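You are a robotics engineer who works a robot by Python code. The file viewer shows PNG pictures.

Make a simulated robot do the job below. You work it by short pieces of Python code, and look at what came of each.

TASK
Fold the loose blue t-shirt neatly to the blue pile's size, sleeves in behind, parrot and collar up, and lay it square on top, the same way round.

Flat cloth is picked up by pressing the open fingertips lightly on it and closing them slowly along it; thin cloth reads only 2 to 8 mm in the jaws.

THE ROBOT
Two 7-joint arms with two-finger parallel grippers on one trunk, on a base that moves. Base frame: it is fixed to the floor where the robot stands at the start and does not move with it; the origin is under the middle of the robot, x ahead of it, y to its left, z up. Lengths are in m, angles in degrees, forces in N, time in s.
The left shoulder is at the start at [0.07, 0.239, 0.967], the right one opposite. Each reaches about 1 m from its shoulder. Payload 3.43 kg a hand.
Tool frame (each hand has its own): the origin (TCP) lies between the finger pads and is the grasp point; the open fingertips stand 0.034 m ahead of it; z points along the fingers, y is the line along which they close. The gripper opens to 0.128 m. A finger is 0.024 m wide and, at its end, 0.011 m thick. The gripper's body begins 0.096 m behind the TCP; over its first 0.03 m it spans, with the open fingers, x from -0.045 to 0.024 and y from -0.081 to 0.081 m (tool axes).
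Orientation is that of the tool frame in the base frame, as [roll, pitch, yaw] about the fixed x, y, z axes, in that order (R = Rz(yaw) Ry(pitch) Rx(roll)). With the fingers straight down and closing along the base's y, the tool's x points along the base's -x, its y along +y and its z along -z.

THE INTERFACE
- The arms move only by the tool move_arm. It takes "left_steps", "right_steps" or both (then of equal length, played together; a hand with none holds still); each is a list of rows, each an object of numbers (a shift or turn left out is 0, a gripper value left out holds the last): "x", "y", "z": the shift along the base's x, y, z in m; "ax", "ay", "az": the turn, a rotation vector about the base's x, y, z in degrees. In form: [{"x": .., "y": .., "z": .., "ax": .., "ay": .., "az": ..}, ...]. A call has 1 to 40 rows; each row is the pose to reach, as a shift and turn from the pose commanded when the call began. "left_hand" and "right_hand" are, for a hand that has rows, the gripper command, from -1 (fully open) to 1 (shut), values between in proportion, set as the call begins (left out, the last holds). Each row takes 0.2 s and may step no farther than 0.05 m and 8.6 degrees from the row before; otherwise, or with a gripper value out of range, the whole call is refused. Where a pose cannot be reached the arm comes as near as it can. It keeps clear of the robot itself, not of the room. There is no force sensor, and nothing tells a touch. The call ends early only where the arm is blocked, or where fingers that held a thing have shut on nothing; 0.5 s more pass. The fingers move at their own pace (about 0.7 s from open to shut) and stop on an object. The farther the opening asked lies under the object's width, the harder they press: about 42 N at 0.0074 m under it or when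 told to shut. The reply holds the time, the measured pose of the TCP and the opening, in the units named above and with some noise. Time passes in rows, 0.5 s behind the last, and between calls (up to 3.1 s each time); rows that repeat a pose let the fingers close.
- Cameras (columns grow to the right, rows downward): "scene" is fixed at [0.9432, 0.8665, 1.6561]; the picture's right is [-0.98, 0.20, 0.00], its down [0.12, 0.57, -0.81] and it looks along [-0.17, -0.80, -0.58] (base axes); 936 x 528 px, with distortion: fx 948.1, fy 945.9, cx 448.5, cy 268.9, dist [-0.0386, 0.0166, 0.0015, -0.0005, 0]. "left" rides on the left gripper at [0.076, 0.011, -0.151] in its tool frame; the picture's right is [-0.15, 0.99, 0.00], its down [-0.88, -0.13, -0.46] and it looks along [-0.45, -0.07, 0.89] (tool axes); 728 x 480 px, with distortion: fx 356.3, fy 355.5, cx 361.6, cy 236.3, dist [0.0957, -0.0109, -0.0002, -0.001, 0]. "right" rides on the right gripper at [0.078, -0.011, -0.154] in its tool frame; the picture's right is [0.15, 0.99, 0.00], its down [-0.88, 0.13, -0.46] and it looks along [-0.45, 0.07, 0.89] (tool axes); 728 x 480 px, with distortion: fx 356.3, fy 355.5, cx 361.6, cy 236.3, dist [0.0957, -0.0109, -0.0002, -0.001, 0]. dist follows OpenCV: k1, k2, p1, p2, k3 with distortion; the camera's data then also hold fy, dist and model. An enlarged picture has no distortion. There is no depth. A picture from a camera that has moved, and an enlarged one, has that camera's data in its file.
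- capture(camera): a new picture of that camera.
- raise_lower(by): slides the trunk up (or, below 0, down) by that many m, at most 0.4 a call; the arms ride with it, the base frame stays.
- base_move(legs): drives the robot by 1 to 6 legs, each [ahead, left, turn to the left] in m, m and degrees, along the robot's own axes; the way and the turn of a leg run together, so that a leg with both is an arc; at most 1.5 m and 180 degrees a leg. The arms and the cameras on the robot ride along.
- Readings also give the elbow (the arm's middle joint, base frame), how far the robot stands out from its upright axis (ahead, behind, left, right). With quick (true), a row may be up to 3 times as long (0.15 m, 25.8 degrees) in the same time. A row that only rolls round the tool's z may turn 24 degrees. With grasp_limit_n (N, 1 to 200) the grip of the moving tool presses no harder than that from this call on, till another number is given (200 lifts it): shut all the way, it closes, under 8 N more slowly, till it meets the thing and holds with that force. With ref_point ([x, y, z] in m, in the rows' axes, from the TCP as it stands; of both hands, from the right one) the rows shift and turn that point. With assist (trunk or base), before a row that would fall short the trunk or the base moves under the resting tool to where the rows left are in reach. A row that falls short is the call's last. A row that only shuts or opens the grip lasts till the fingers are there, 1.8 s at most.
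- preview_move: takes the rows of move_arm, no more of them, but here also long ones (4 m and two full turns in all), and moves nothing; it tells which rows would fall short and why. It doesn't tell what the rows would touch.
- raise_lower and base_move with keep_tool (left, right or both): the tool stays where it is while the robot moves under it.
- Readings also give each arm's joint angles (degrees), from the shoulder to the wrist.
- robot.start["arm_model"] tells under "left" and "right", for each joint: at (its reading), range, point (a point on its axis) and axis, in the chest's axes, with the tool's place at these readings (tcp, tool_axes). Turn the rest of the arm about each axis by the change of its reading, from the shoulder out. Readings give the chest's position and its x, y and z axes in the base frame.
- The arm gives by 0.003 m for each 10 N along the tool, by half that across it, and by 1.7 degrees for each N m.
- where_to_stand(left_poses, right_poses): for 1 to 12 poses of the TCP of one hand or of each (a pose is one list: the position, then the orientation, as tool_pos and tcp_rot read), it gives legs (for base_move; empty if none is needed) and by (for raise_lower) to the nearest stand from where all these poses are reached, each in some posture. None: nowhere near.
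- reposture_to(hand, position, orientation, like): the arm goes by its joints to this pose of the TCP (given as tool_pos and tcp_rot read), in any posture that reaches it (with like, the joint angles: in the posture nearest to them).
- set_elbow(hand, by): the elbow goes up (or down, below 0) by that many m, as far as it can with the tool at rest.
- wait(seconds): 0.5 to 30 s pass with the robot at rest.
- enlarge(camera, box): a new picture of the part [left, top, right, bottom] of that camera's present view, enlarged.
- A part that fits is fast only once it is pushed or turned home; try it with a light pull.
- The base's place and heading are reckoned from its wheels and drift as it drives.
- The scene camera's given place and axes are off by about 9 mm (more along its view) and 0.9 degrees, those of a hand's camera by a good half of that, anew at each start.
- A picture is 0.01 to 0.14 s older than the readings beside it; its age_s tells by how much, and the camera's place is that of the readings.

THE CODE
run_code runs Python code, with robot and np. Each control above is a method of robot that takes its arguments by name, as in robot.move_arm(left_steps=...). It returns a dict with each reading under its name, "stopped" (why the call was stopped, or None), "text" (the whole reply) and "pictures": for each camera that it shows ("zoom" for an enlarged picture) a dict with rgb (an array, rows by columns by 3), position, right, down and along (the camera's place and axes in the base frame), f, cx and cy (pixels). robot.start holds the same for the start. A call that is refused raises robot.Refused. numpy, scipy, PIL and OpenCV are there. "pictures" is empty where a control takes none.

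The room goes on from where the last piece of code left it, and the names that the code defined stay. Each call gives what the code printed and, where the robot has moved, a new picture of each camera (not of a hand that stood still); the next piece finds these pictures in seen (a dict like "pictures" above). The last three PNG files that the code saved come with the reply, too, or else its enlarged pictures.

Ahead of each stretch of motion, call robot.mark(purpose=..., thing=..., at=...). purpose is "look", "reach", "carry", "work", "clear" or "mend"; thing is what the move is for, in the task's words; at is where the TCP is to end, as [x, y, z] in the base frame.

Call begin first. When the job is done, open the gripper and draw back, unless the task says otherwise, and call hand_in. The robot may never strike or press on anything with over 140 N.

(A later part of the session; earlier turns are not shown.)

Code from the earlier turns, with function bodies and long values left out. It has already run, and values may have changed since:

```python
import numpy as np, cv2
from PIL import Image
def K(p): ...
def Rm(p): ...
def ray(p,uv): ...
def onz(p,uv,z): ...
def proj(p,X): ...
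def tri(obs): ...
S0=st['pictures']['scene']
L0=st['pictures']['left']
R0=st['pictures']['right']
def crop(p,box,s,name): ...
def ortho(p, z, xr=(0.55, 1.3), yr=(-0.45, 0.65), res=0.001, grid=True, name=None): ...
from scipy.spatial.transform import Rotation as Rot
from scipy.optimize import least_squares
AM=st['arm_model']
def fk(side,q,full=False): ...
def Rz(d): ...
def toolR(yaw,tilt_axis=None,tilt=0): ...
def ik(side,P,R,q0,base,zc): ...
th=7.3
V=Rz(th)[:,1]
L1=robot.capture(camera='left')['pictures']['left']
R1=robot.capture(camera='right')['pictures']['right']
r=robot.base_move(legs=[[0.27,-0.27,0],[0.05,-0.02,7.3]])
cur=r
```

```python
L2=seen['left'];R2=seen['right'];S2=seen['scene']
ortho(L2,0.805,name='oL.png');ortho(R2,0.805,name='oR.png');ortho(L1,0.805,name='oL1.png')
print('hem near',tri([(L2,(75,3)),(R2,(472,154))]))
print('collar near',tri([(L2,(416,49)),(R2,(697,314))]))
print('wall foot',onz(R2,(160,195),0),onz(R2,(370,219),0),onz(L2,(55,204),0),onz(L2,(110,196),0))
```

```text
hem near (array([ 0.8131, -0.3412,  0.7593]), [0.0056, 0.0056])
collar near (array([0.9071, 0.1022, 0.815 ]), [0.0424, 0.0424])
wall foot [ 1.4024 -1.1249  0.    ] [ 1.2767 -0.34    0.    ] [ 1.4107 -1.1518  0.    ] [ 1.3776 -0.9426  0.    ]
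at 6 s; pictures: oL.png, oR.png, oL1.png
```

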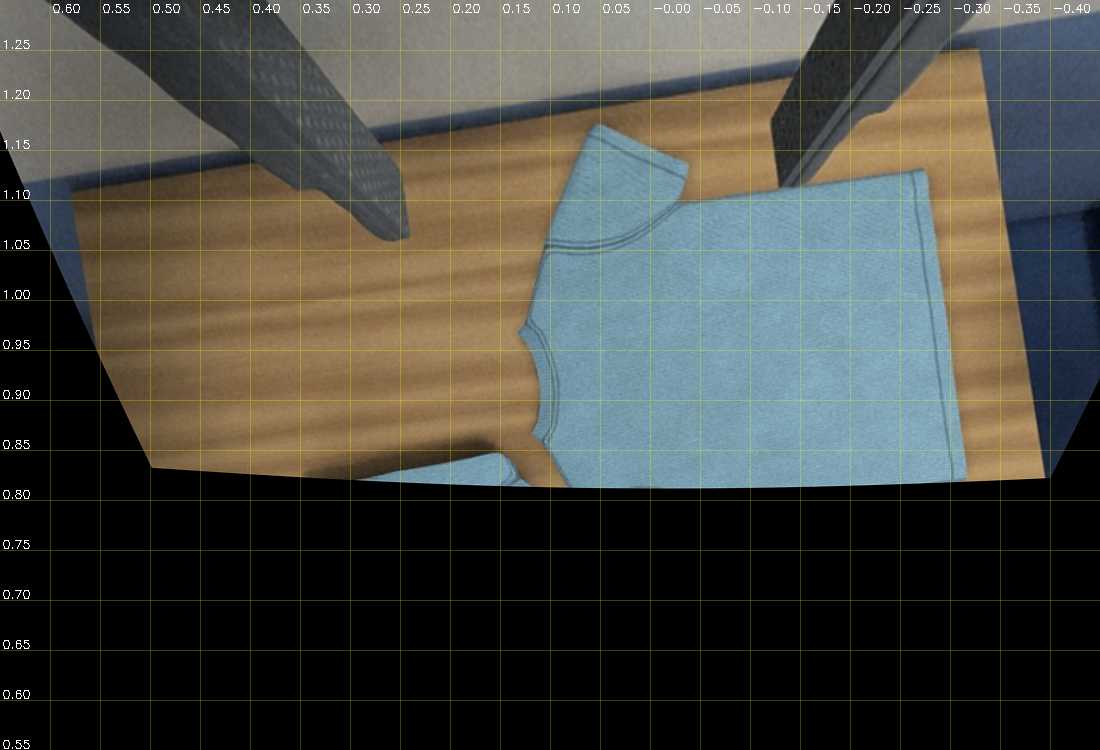

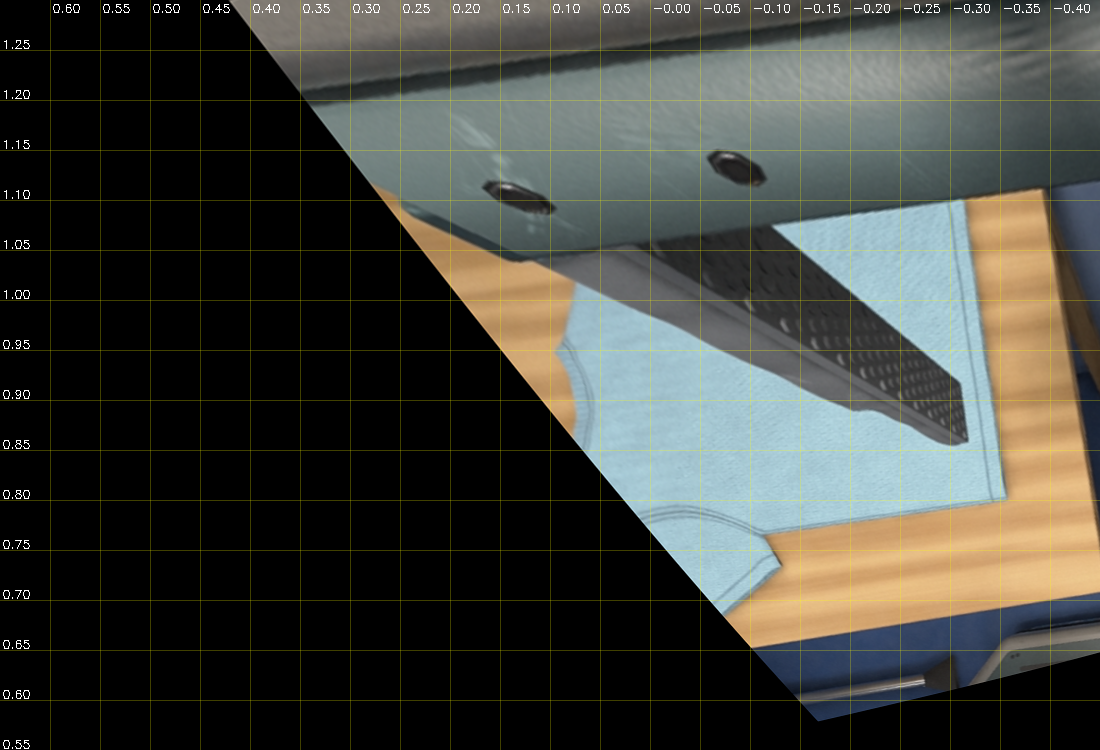

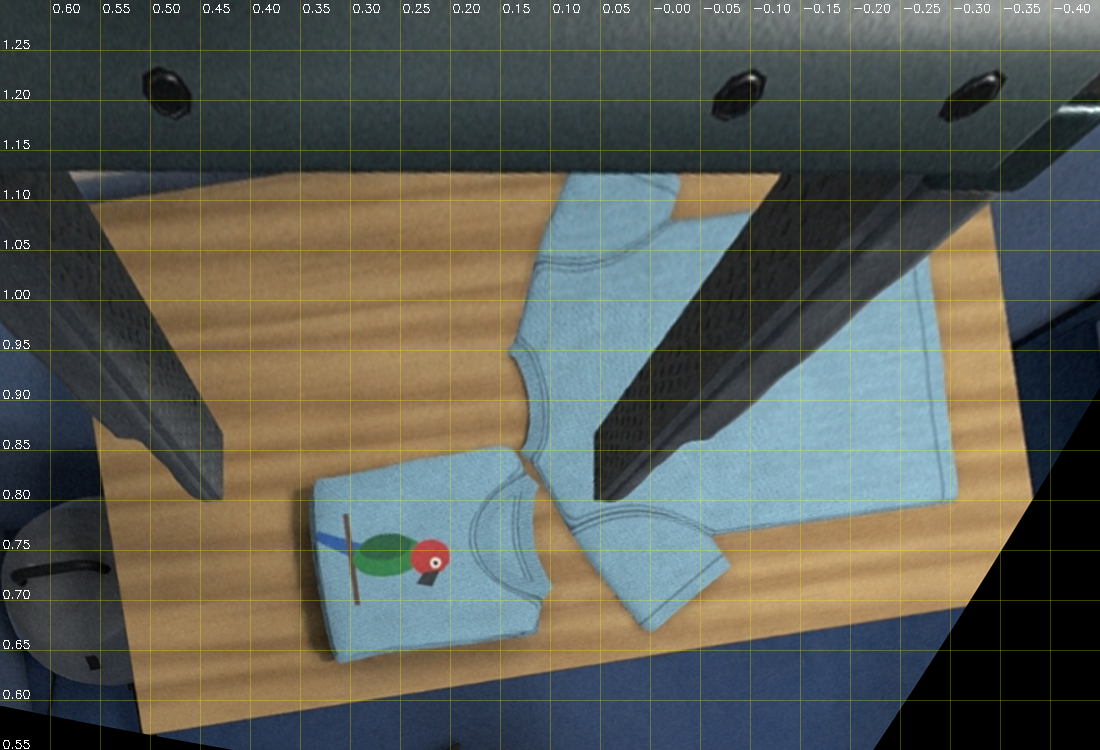

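```python
def o2w(c,r,xr=(0.55,1.30),yr=(-0.45,0.65),res=.001): return np.array([xr[1]-r*res,yr[1]-c*res])
clicks={
'S0':dict(hn=(947,506),hf=(906,193),an=(700,540),af=(654,222),cn=(718,577),cf=(667,184),tn=(638,641),tf=(570,142),kn=(502,456),T1=(1036,600),T2=(953,68)),
'L0':dict(an=(708,536),cn=(725,567),tn=(648,633),kf=(507,357),T4=(145,721)),
'L1':dict(hn=(957,499),an=(714,533),cn=(731,565),tn=(650,631),kf=(509,353),af=(672,220),T4=(143,734)),
'L2':dict(hn=(967,479),hf=(926,169),af=(680,204),cf=(689,164),tf=(597,124),kf=(518,333),kn=(532,434),T2=(978,49),T3=(71,191)),
'R2':dict(hn=(1006,498),an=(764,534),cn=(782,566),kf=(554,348))}
views={'S0':(S0,'scene',0),'L0':(L0,'left',0),'L1':(L1,'left',0),'L2':(L2,'left',1),'R2':(R2,'right',1),'R0':(R0,'right',0),'R1':(R1,'right',0)}
obs=[]
for v,d in clicks.items():
    for n,cr in d.items(): obs.append((v,n,proj(views[v][0],np.r_[o2w(*cr),0.805])[0]))
obs+= [('R2','T1',np.array([427.5,59.5])),('R0','T1',np.array([223,294.5]))]
def toolpose(r,side): return np.array(r[side+'_tool_pos']),Rot.from_euler('xyz',r[side+'_tcp_rot'],degrees=True).as_matrix()
for side,p in (('left',L2),('right',R2)):
    P,R=toolpose(cur,side)
    print(side,[proj(p,P+R@np.array([sx*.012,sy*.064,.034]))[0].round(1) for sy in(-1,1) for sx in(1,-1)])
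crop(L2,(220,170,540,270),4,'a.png');crop(R2,(200,150,520,250),4,'b.png');crop(R1,(150,230,728,400),2,'c.png')
```

```text
left [array([240. , 203.2]), array([252.7, 241.2]), array([474.9, 169.6]), array([474.8, 211.1])]
right [array([246.1, 172.5]), array([246.4, 213.2]), array([477. , 204.6]), array([465. , 241.8])]
at 6 s; pictures: a.png, b.png, c.png
```

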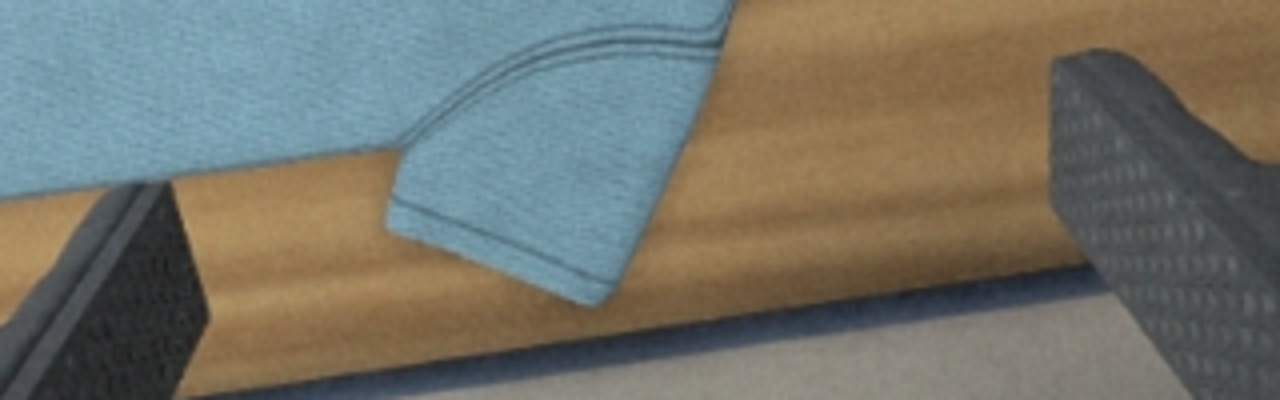

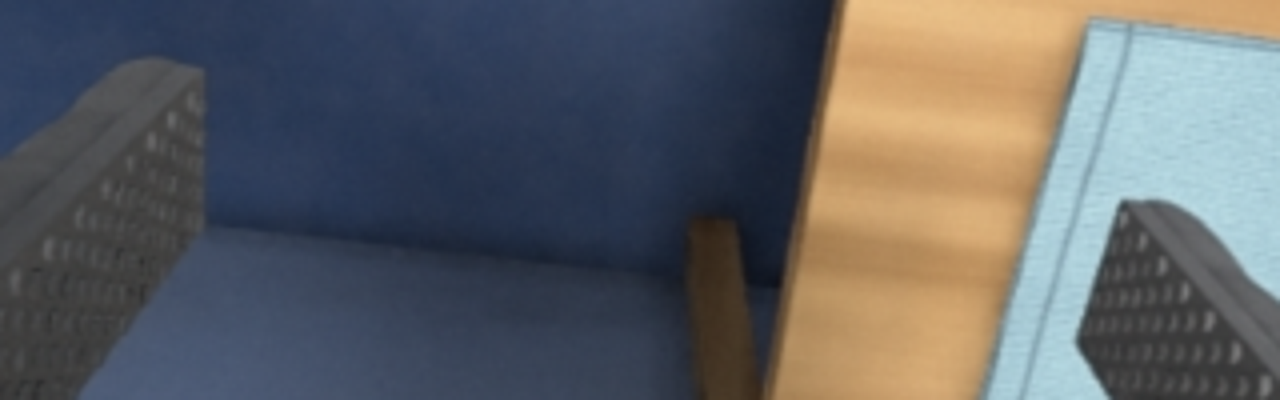

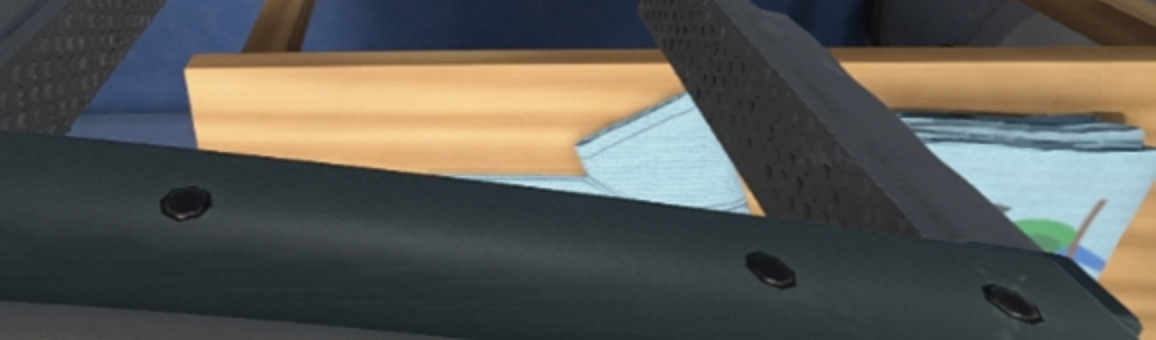

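```python
obs=[o for o in obs if not(o[0]=='R0')]
obs+=[('R1','T1',np.array([242.5,264.5])),('R1','cn',np.array([437,302.]))]
fing={'left':[(262.5,215.3),(272,249.5),(483,185),(482.5,220)],'right':[(251,167.5),(251,207),(481,200),(469,236)]}
FP={}
for side,p in (('left',L2),('right',R2)):
    P,R=toolpose(cur,side); FP[side]=(p,np.array([P+R@np.array([sx*.012,sy*.064,.034]) for sy in(-1,1) for sx in(1,-1)]))
def corr(p,e,dr=None,piv=(0.33,-0.29)):
    q=dict(p); R=Rm(p).T; pos=np.array(p['position'])+R@e[3:6]; R=R@Rot.from_rotvec(e[:3]).as_matrix()
    if dr is not None:
        Q=Rz(np.degrees(dr[2])); pv=np.r_[piv,0]; pos=Q@(pos-pv)+pv+np.r_[dr[:2],0]; R=Q@R
    q['position']=pos;q['right'],q['down'],q['along']=R.T; return q
def BA(obs,views,verbose=True):
    names=sorted({o[1] for o in obs}); x0=np.zeros(22+2*len(names)); x0[21]=0.79
    for i,n in enumerate(names):
        o=[o for o in obs if o[1]==n][0]; x0[22+2*i:24+2*i]=onz(views[o[0]][0],o[2],0.79)[:2]
    def cams(x): 
        E={'left':x[0:6],'right':x[6:12],'scene':x[12:18]}
        return {k:corr(p,E[c],x[18:21] if s==0 else None) for k,(p,c,s) in views.items()},E
    def pt(x,n): i=names.index(n); return np.r_[x[22+2*i:24+2*i],x[21]+(0 if n[0]=='T' else 0.002)]
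    def f(x):
        C,E=cams(x); r=[]
        for v,n,uv in obs: r+=list((proj(C[v],pt(x,n))[0]-uv)/(1.0 if v[0]!='S' else 1.5))
        for s in('left','right'):
            r+=list(((proj(corr(FP[s][0],E[s]),FP[s][1])-np.array(fing[s]))/1.5).ravel())
            r+=list(E[s][:3]/np.radians(.55))+list(E[s][3:]/.0055)
        r+=list(E['scene'][:3]/np.radians(.9))+list(E['scene'][3:]/.01)+list(x[18:21]/np.array([.015,.015,.015]))
        return np.array(r)
    s=least_squares(f,x0,loss='soft_l1',f_scale=1.5,x_scale=.01); x=s.x; cov=np.linalg.inv(s.jac.T@s.jac); C,E=cams(x)
    if verbose:
        for k in E: print(k,np.degrees(E[k][:3]).round(2),(E[k][3:]*1000).round(1))
        print('drift',x[18:20],np.degrees(x[20]),'zt',x[21],'+-',cov[21,21]**.5,'rms',np.sqrt(np.mean(f(x)[:2*len(obs)]**2)))
        print([(o[0],o[1],e.round(1)) for o,e in zip(obs,f(x)[:2*len(obs)].reshape(-1,2)) if np.abs(e).max()>2])
    return C,E,x[18:21],x[21],{n:pt(x,n) for n in names}
C,E,DR,ZT,PT=BA(obs,views)
for n in PT: print(n,PT[n])
```

```text
left [-0.04  0.2   0.  ] [ -9.2  -5.7 -12. ]
right [ 0.38 -0.03 -0.01] [-2.3  4.4 -0.6]
scene [ 0.2  -0.53  0.22] [-4.1  0.4 -6.5]
drift [ 0.0032 -0.003 ] 0.3670155871821809 zt 0.7736374471821806 +- 0.0034276296651840747 rms 1.3145624040774238
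[('L1', 'T4', array([-0.1, 10.6]))]
T1 [ 0.7106 -0.453   0.7736]
T2 [ 1.2684 -0.3596  0.7736]
T3 [1.1157 0.6116 0.7736]
T4 [0.5634 0.5191 0.7736]
af [ 1.1022 -0.042   0.7756]
an [ 0.7701 -0.09    0.7756]
cf [ 1.1429 -0.0521  0.7756]
cn [ 0.7359 -0.1083  0.7756]
hf [ 1.1374 -0.3037  0.7756]
hn [ 0.8083 -0.3475  0.7756]
kf [0.9634 0.1295 0.7756]
kn [0.8558 0.1163 0.7756]
tf [1.1857 0.0473 0.7756]
tn [ 0.6651 -0.0249  0.7756]
at 6 s; pictures: none, as the robot has not moved
```

```python
obs=[o for o in obs if not(o[0]=='L0' and o[1]=='T4')]
C,E,DR,ZT,PT=BA(obs,views)
eyeL1=proj(L1,np.r_[o2w(435,563),0.805])[0]
print('eye',tri([(C['S0'],(536.5,520.3)),(C['L0'],(346,189.2)),(C['L1'],eyeL1)]))
print('perch end',tri([(C['R1'],(701.5,330)),(C['L0'],proj(L0,np.r_[o2w(358,605),0.805])[0]),(C['L1'],proj(L1,np.r_[o2w(358,605),0.805])[0])]))
ortho(C['S0'],ZT+.002,xr=(.55,1.3),yr=(-.5,.4),name='a.png')
ortho(C['L0'],0.812,xr=(.6,.9),yr=(.05,.4),res=.0005,name='b.png')
ortho(C['L1'],0.812,xr=(.6,.9),yr=(.05,.4),res=.0005,name='c.png')
for n in PT: print(n,PT[n])
```

```text
left [ 0.11  0.18 -0.03] [ -9.1  -5.1 -12. ]
right [ 0.44  0.02 -0.05] [-2.4  4.6 -0.6]
scene [ 0.23 -0.53  0.17] [-3.2  0.9 -5. ]
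drift [ 0.0035 -0.0036] 0.35346929626561974 zt 0.7741871072421698 +- 0.003423024084504516 rms 0.5068480761867443
[]
eye (array([0.7217, 0.2095, 0.8265]), [0.0, 0.0003, 0.0003])
perch end (array([0.6789, 0.2832, 0.8327]), [0.0007, 0.0007, 0.0004])
T1 [ 0.7101 -0.4531  0.7742]
T2 [ 1.2667 -0.3589  0.7742]
T3 [1.1138 0.6102 0.7742]
T4 [0.5507 0.5165 0.7742]
af [ 1.1007 -0.042   0.7762]
an [ 0.7693 -0.0903  0.7762]
cf [ 1.1414 -0.0521  0.7762]
cn [ 0.7352 -0.1086  0.7762]
hf [ 1.1361 -0.3033  0.7762]
hn [ 0.8075 -0.3477  0.7762]
kf [0.9621 0.1291 0.7762]
kn [0.8548 0.116  0.7762]
tf [1.1841 0.0471 0.7762]
tn [ 0.6645 -0.0254  0.7762]
at 6 s; pictures: a.png, b.png, c.png
```

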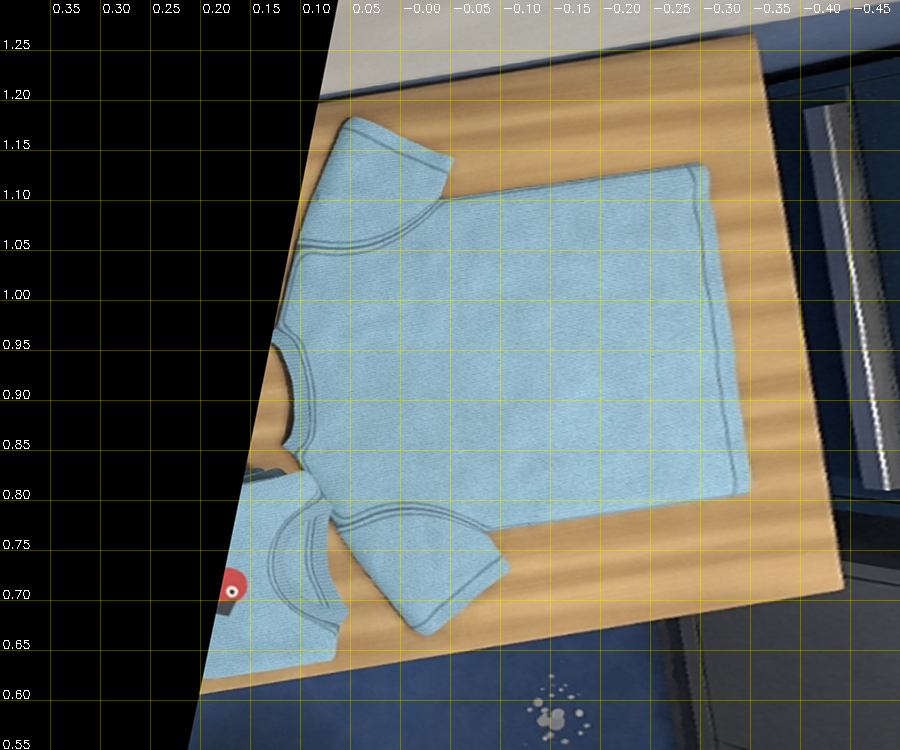

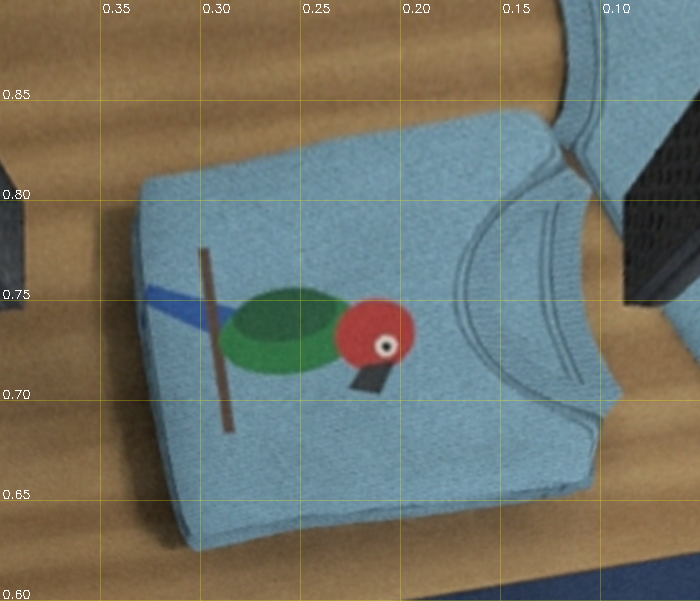

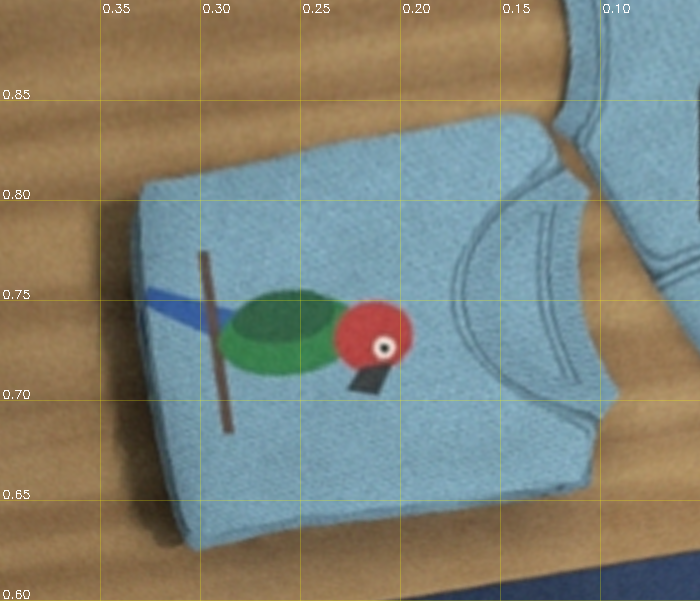

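```python
th=8.0;U=Rz(th)[:,0];V=Rz(th)[:,1];Z=np.array([0,0,1.]);O=np.array([0.9718,-0.3255,0])
def W(u,v,z): return O+u*U+v*V+z*Z
def UV(P): d=np.array(P)-O; return np.array([d@U,d@V,P[2]])
CMD={s:toolpose(cur,s) for s in('left','right')}
def g(w): return float(np.clip(1-2*w/0.128,-1,1))
def rows(side,poses):
    P0,R0_=CMD[side]; out=[]
    for P,R in poses:
        d=P-P0; a=np.degrees(Rot.from_matrix(R@R0_.T).as_rotvec())
        out.append(dict(x=float(d[0]),y=float(d[1]),z=float(d[2]),ax=float(a[0]),ay=float(a[1]),az=float(a[2])))
    return out
def ease(n):
    t=np.arange(1,n+1)/n; return 0.5*t+0.5*(0.5-0.5*np.cos(np.pi*t))
def line(A,B,n,e=True):
    rv=Rot.from_matrix(B[1]@A[1].T).as_rotvec()
    return [(A[0]+(B[0]-A[0])*s,Rot.from_rotvec(rv*s).as_matrix()@A[1]) for s in (ease(n) if e else np.arange(1,n+1)/n)]
def chk(side,poses):
    ps=[CMD[side]]+list(poses)
    return max(np.linalg.norm(b[0]-a[0]) for a,b in zip(ps,ps[1:])),max(np.degrees(Rot.from_matrix(b[1]@a[1].T).magnitude()) for a,b in zip(ps,ps[1:]))
def prev(l=None,r=None):
    k={}
    if l:k['left_steps']=rows('left',l);print('L',chk('left',l))
    if r:k['right_steps']=rows('right',r);print('R',chk('right',r))
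    print(robot.preview_move(**k)['text'])
def go(l=None,r=None,lw=None,rw=None,**kw):
    global cur
    k=dict(kw)
    if l:k['left_steps']=rows('left',l)
    if r:k['right_steps']=rows('right',r)
    if lw is not None:k['left_hand']=g(lw)
    if rw is not None:k['right_hand']=g(rw)
    cur=robot.move_arm(**k)
    if cur['stopped']: print('STOPPED',cur['stopped'],cur['text'])
    for s,p in(('left',l),('right',r)):
        if p:
            CMD[s]=p[-1]; P,R=toolpose(cur,s)
            print(s,'uvz',UV(P),'err mm',((UV(P)-UV(CMD[s][0]))*1000).round(1),'deg',np.degrees(Rot.from_matrix(R@CMD[s][1].T).as_rotvec()).round(1),'w',cur[s+'_width'],'q',cur[s+'_joint angles'])
    print('t',cur['time'],'chest z',cur['chest position'][2])
    return cur
RL=toolR(270+th);RR=toolR(90+th)
l=line(CMD['left'],(W(-0.228,0.332,ZT+.034+.06),RL),15);r=line(CMD['right'],(W(-0.141,0.024,ZT+.034+.06),RR),15)
prev(l,r)
```

```text
L (np.float64(0.03702329796777223), np.float64(7.720900360037834))
R (np.float64(0.02896174679770187), np.float64(7.686661334050966))
every row is in reach
at 6 s; pictures: scene
```

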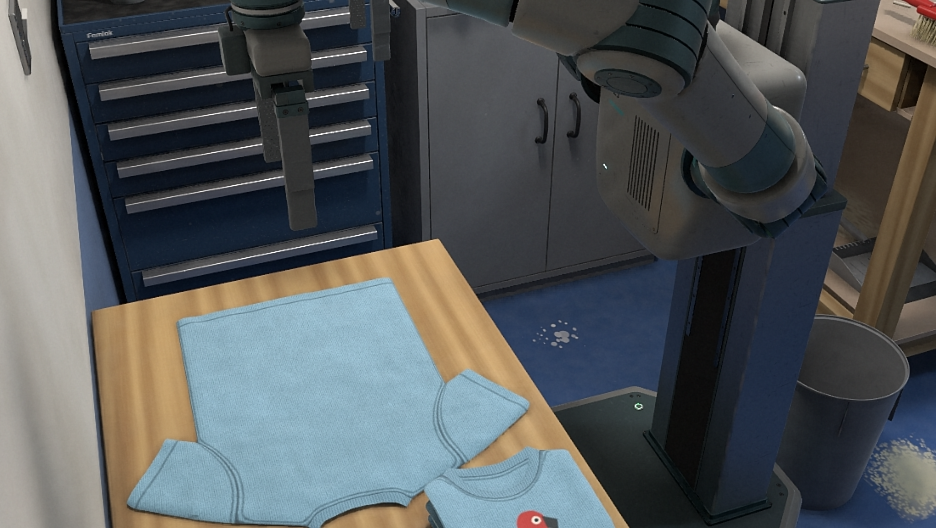

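```python
robot.mark(purpose='reach',thing='loose blue t-shirt, near sleeve and hem corner',at=list(map(float,l[-1][0])))
go(l,r,lw=0.046,rw=0.042)
```

```text
left uvz [-0.2278  0.3326  0.8682] err mm [0.2 0.6 0. ] deg [-0.1 -0.1 -0.1] w 0.0455 q [123.0, 44.1, -125.0, 140.3, -82.8, 65.7, -2.4]
right uvz [-0.1409  0.0244  0.8681] err mm [ 0.1  0.4 -0.1] deg [-0.1 -0.  -0.1] w 0.0422 q [123.4, 21.9, -127.5, 120.5, -71.7, 56.2, -7.6]
t 10.0 chest z 1.0776
at 10 s; pictures: scene, right, left
```

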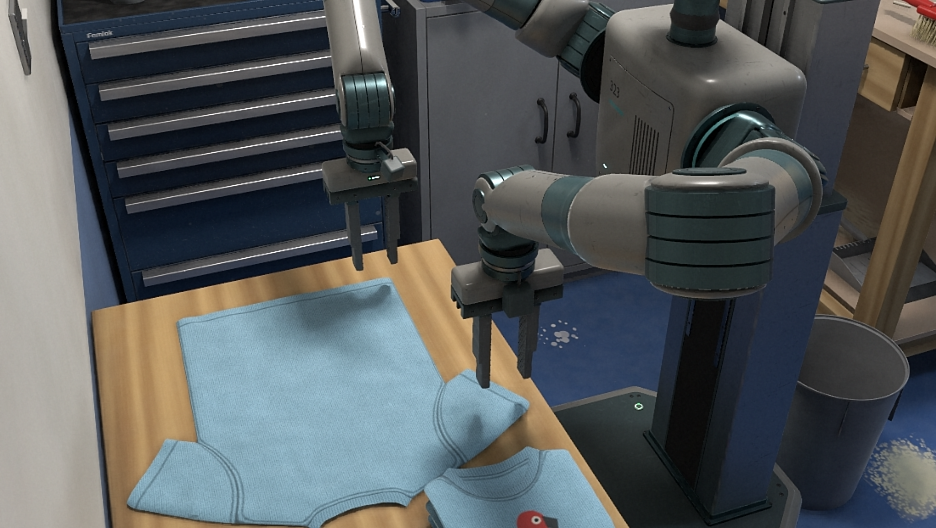

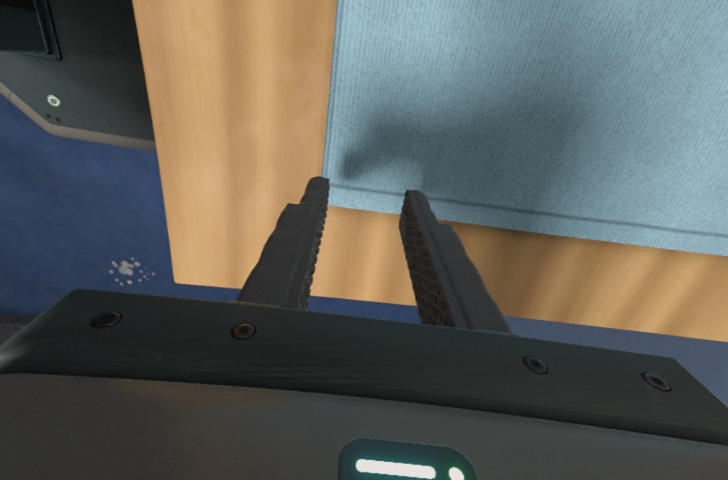

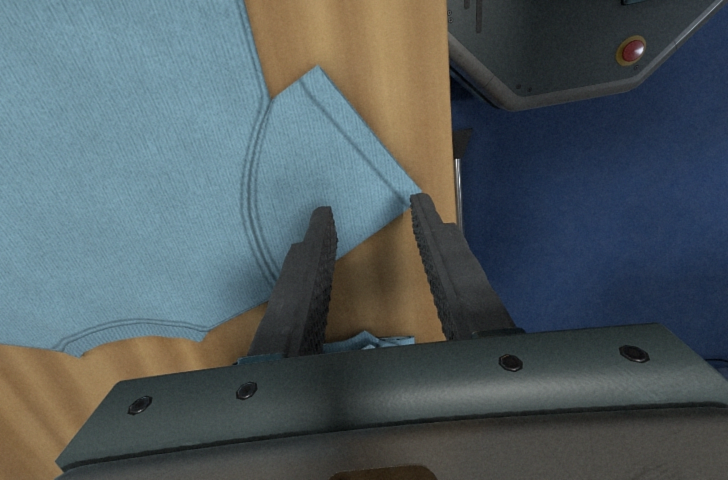

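```python
L3=seen['left'];R3=seen['right'];S3=seen['scene']
views['L3']=(L3,'left',1);views['R3']=(R3,'right',1)
obs+=[('L3','cn',np.array([318.3,65.])),('L3','an',np.array([271.5,100.])),('L3','kn',np.array([200.5,341.])),('L3','kf',np.array([80,356.5])),('R3','T1',np.array([173.5,282.5])),('R3','hn',np.array([323.5,204.]))]
obs=obs[:-1]
C,E,DR,ZT,PT=BA(obs,views)
for n in PT: print(n,UV(PT[n]))
def ouv(p,z,ur=(-.33,.30),vr=(-.12,.52),res=.001,name=None,grid=.05,marks=[]):
    q=dict(p); Q=Rz(th).T; q['position']=Q@(np.array(p['position'])-O)
    for k in('right','down','along'): q[k]=Q@np.array(p[k])
    im=ortho(q,z,xr=ur,yr=vr,res=res)
    for u,v in marks: cv2.drawMarker(im,(int(round((vr[1]-v)/res)),int(round((ur[1]-u)/res))),(255,0,0),cv2.MARKER_CROSS,8,1)
    if name: Image.fromarray(im).save(name)
    return im
mk=[UV(PT[n])[:2] for n in PT]
ouv(C['L3'],ZT+.002,name='a.png',marks=mk);ouv(C['R3'],ZT+.002,name='b.png',marks=mk);ouv(C['S0'],ZT+.002,name='c.png',marks=mk)
```

```text
left [0.23 0.12 0.21] [ -8.8  -4.9 -12.7]
right [0.75 0.37 0.21] [-3.7  5.7 -0.6]
scene [ 0.26 -0.3   0.35] [-4.4  0.8 -2.5]
drift [ 0.0053 -0.003 ] 0.37043429950945417 zt 0.776441073467443 +- 0.0018246165243203814 rms 0.5849875243993428
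[]
T1 [-0.2798 -0.087   0.7764]
T2 [ 0.2829 -0.0727  0.7764]
T3 [0.271  0.9052 0.7764]
T4 [-0.2982  0.8934  0.7764]
af [0.1646 0.2636 0.7784]
an [-0.1698  0.2647  0.7784]
cf [0.2034 0.2476 0.7784]
cn [-0.2049  0.25    0.7784]
hf [0.1621 0.0006 0.7784]
hn [-0.1681  0.0034  0.7784]
kf [0.0516 0.4526 0.7784]
kn [-0.0547  0.4544  0.7784]
tf [0.2597 0.3394 0.7784]
tn [-0.2631  0.3423  0.7784]
at 10 s; pictures: a.png, b.png, c.png
```

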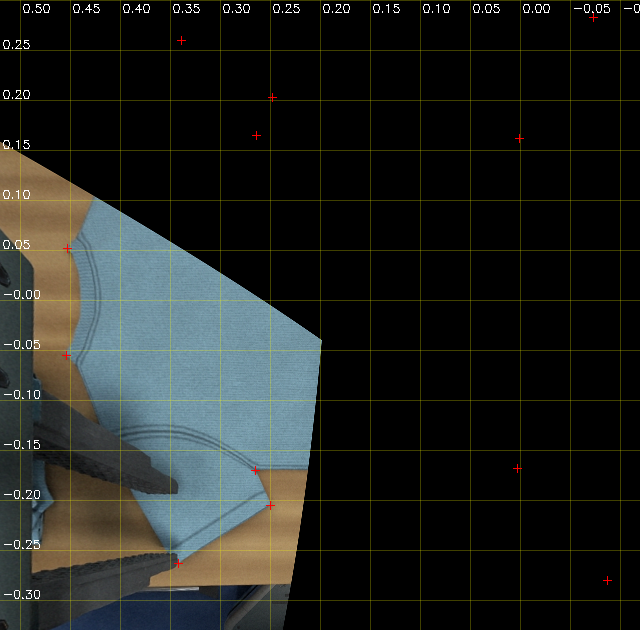

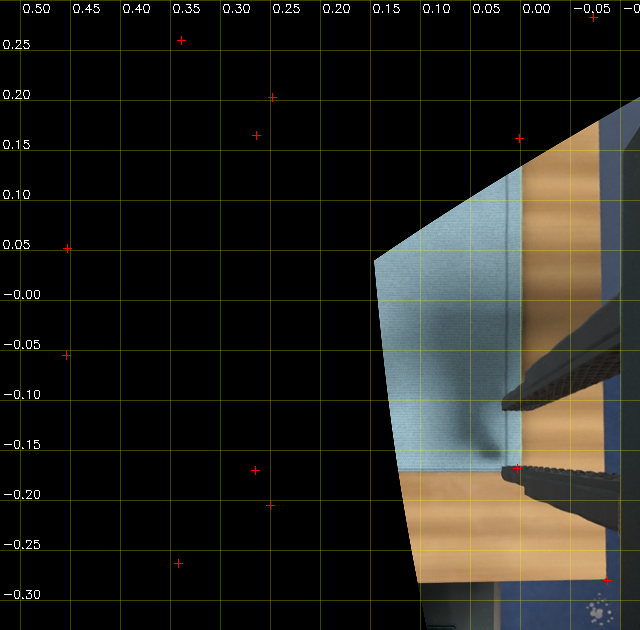

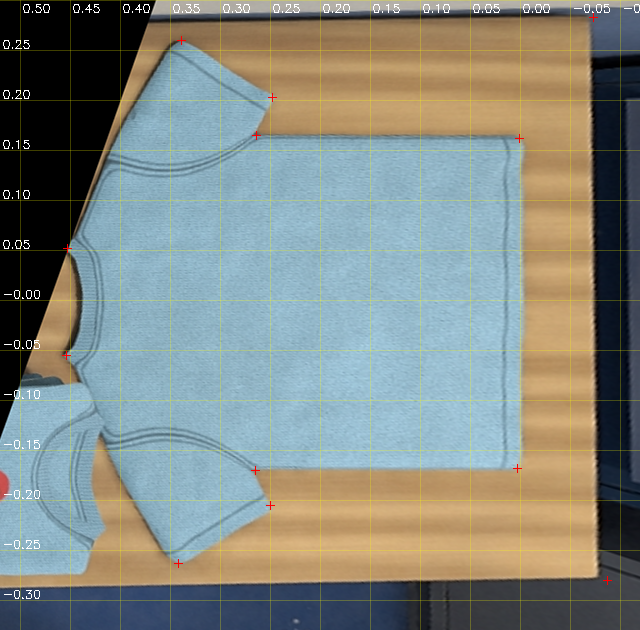

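```python
l=line(CMD['left'],(W(-0.228,0.334,0.811),RL),6);r=line(CMD['right'],(W(-0.142,0.024,0.811),RR),6)
robot.mark(purpose='reach',thing='loose blue t-shirt, near sleeve and hem corner',at=list(map(float,l[-1][0])))
go(l,r)
robot.enlarge(camera='left',box=[270,150,480,290]);robot.enlarge(camera='right',box=[260,130,470,270]);robot.enlarge(camera='scene',box=[330,240,570,440])
```

```text
left uvz [-0.2284  0.3343  0.8162] err mm [-0.4  0.3  5.2] deg [-0.1 -0.2 -0.2] w 0.0455 q [113.6, 44.5, -124.8, 140.2, -92.9, 65.9, 1.3]
right uvz [-0.142   0.0247  0.8159] err mm [-0.   0.7  4.9] deg [-0.  -0.4 -0.1] w 0.0422 q [116.3, 21.7, -127.9, 120.7, -80.9, 55.1, -2.1]
t 11.5 chest z 1.0783
at 12 s; pictures: scene, right, left, 018_zoom.png, 019_zoom.png, 020_zoom.png
```

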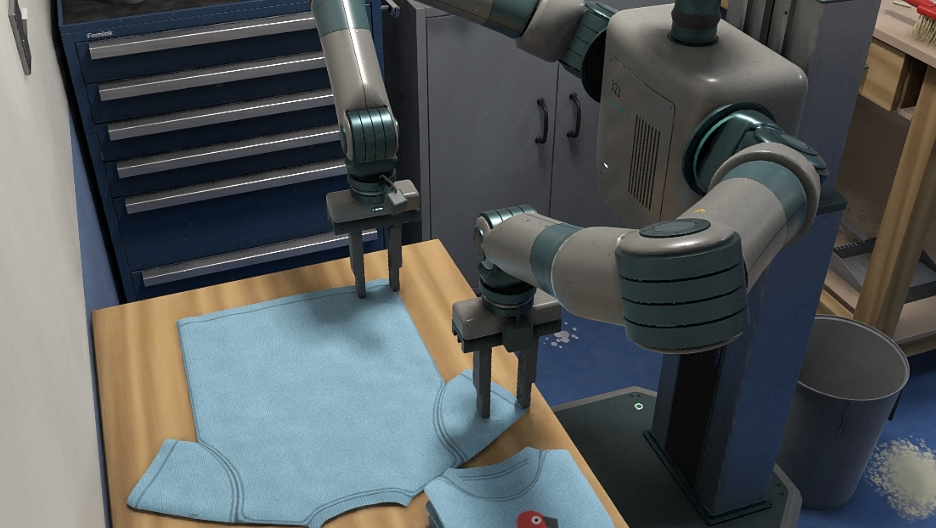

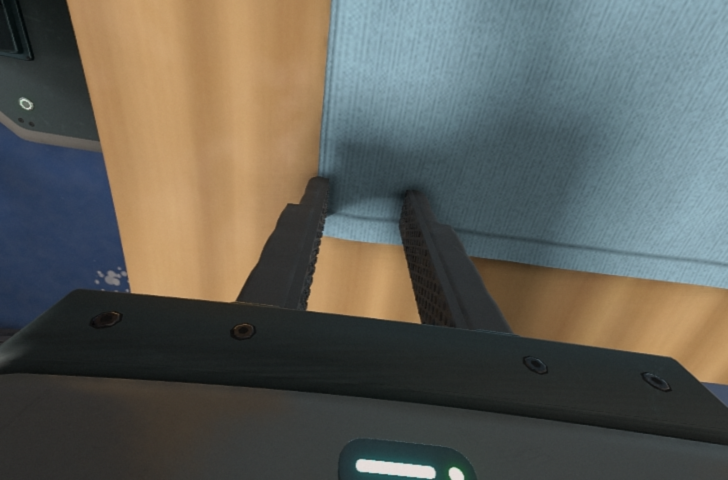

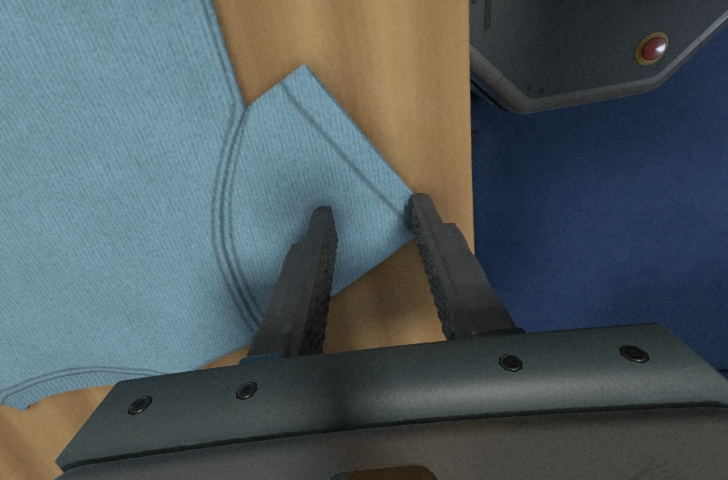

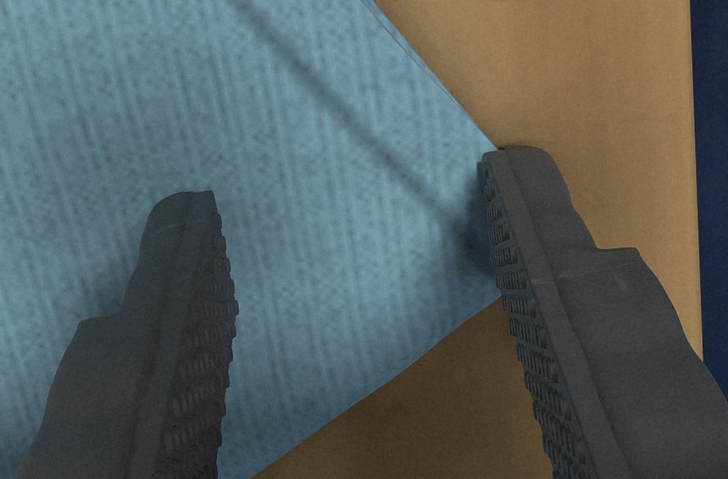

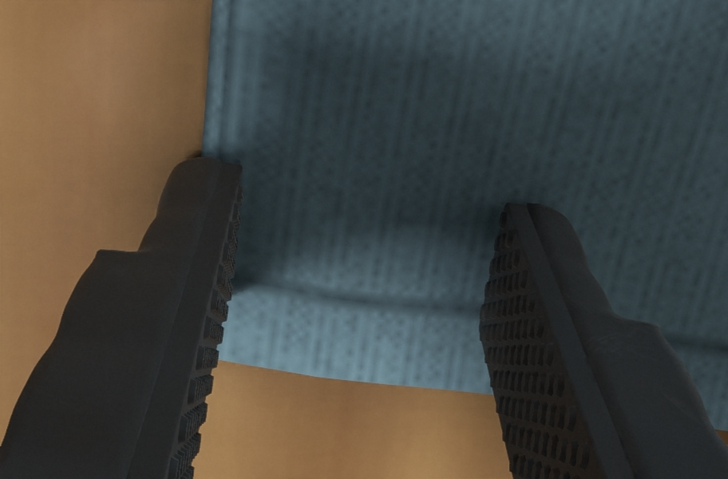

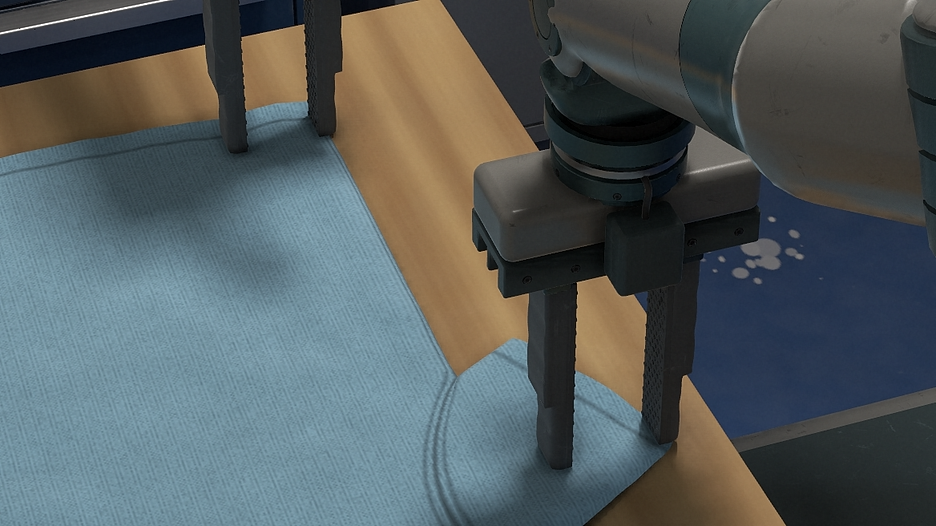

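```python
robot.mark(purpose='work',thing='loose blue t-shirt, pinch near sleeve and hem corner',at=list(map(float,W(-0.228,0.334,0.814))))
l=[(W(-0.228,0.334,0.814),RL)]*5;r=[(W(-0.142,0.024,0.814),RR)]*5
go(l,r,lw=0,rw=0,grasp_limit_n=7)
def look(sbox=[330,240,570,440]):
    robot.enlarge(camera='left',box=[270,130,480,270]);robot.enlarge(camera='right',box=[260,130,470,270]);robot.enlarge(camera='scene',box=sbox)
look()
```

```text
left uvz [-0.228   0.334   0.8164] err mm [-0.  -0.   2.4] deg [-0.2 -0.2 -0.3] w 0.0178 q [113.7, 44.7, -124.5, 140.4, -92.9, 66.1, 1.3]
right uvz [-0.1414  0.0248  0.8162] err mm [0.6 0.8 2.2] deg [ 0.1  0.  -0. ] w 0.0133 q [116.3, 21.9, -127.6, 120.6, -80.3, 55.3, -2.7]
t 13.9 chest z 1.0776
at 15 s; pictures: scene, right, left, 023_zoom.png, 024_zoom.png, 025_zoom.png
```

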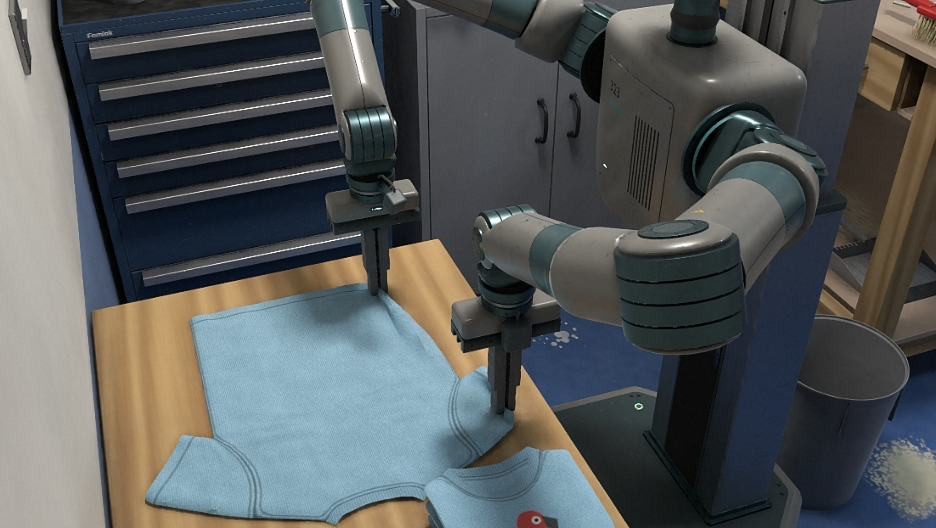

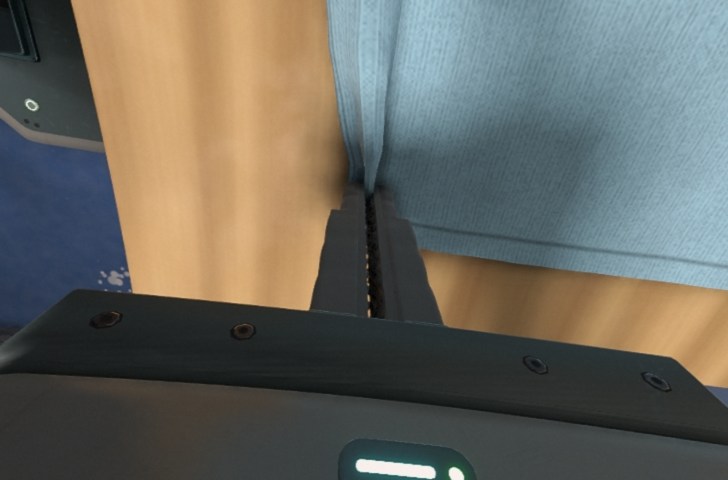

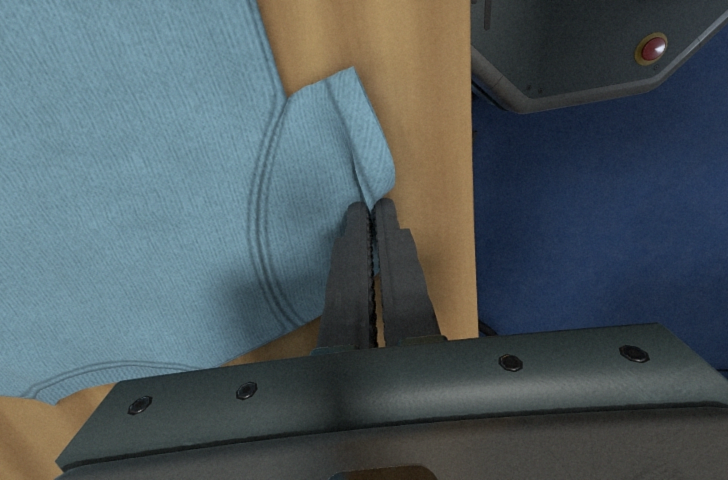

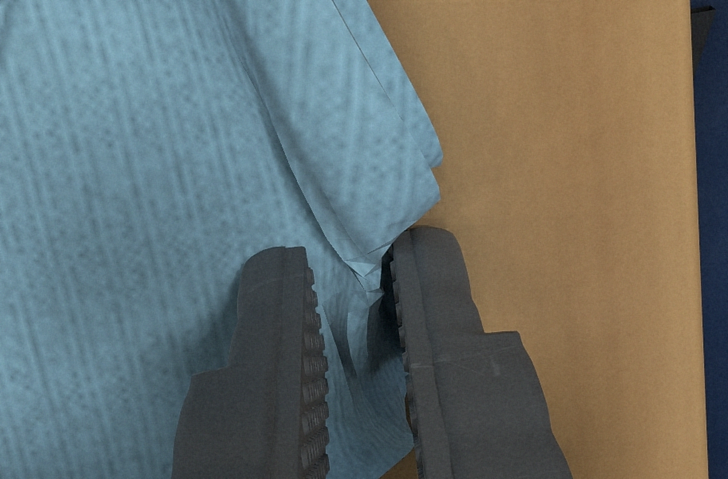

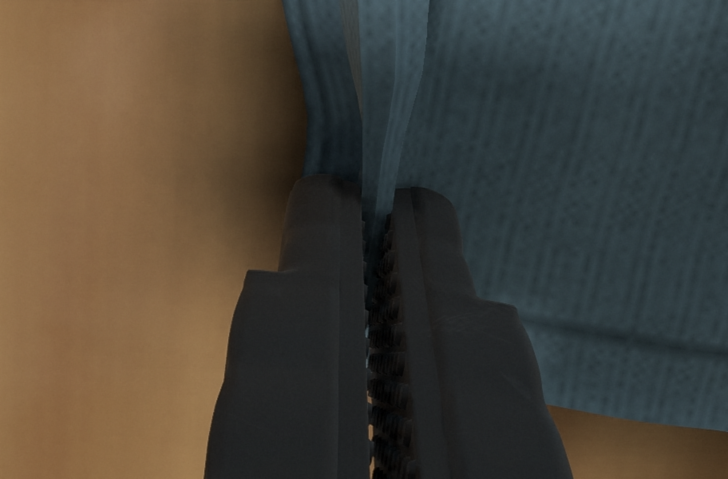

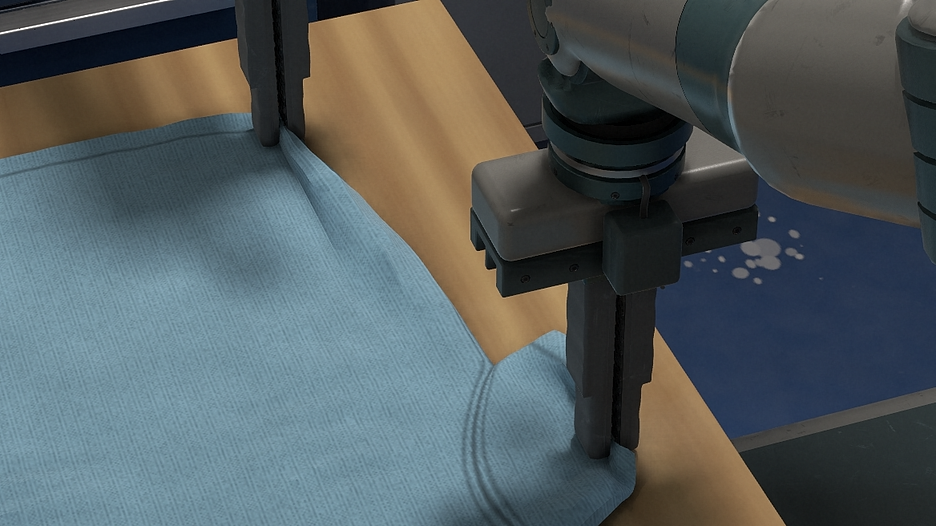

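```python
ZS=0.782 # top of flat shirt
def tip(u,v,z,R0,t=0,ax=None):
    R=Rot.from_rotvec(np.radians(t)*(V if ax is None else ax)).as_matrix()@R0
    return (W(u,v,z)-0.034*R[:,2],R)
dv=-0.012
l=[tip(-0.228,0.334,0.782,RL)]*2+[tip(-0.228-0.03*s,0.334+dv*s,0.782+0.012*min(1,s*3),RL) for s in ease(5)]
r=[tip(-0.142,0.024,0.782,RR)]*2+[tip(-0.142-0.03*s,0.024+dv*s,0.782+0.008*min(1,s*3),RR) for s in ease(5)]
uc=-0.052
def arc(b,phi,s,sg=-1):
    return uc+sg*(s+(b-s)*np.cos(np.radians(phi))),ZS+(b-s)*np.sin(np.radians(phi))
for phi,s in zip([15,28,42,56,70,84],[.084,.082,.08,.078,.076,.074]):
    u,z=arc(0.204,phi,s); l.append(tip(u,0.334+dv,z,RL,max(0,phi-50)*.3))
    u,z=arc(0.120,phi,s); r.append(tip(u,0.024+dv,z,RR,max(0,phi-50)*.3))
robot.mark(purpose='work',thing='loose blue t-shirt, fold the near side in',at=list(map(float,l[-1][0])))
go(l,r,lw=0,rw=0,grasp_limit_n=25)
look([130,240,590,528])
```

```text
left uvz [-0.2527  0.3235  0.8281] err mm [-119.2    1.5 -116.7] deg [ 1.3 -9.8 -0.1] w 0.0037 q [115.1, 42.9, -123.5, 144.3, -91.7, 66.2, 6.4]
right uvz [-0.1714  0.0122  0.8249] err mm [-46.6   0.2 -36.3] deg [  1.6 -10.   -0. ] w 0.0033 q [118.2, 24.0, -127.7, 126.6, -82.1, 55.2, 1.3]
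t 16.7 chest z 1.0777
at 17 s; pictures: scene, right, left, 028_zoom.png, 029_zoom.png, 030_zoom.png
```

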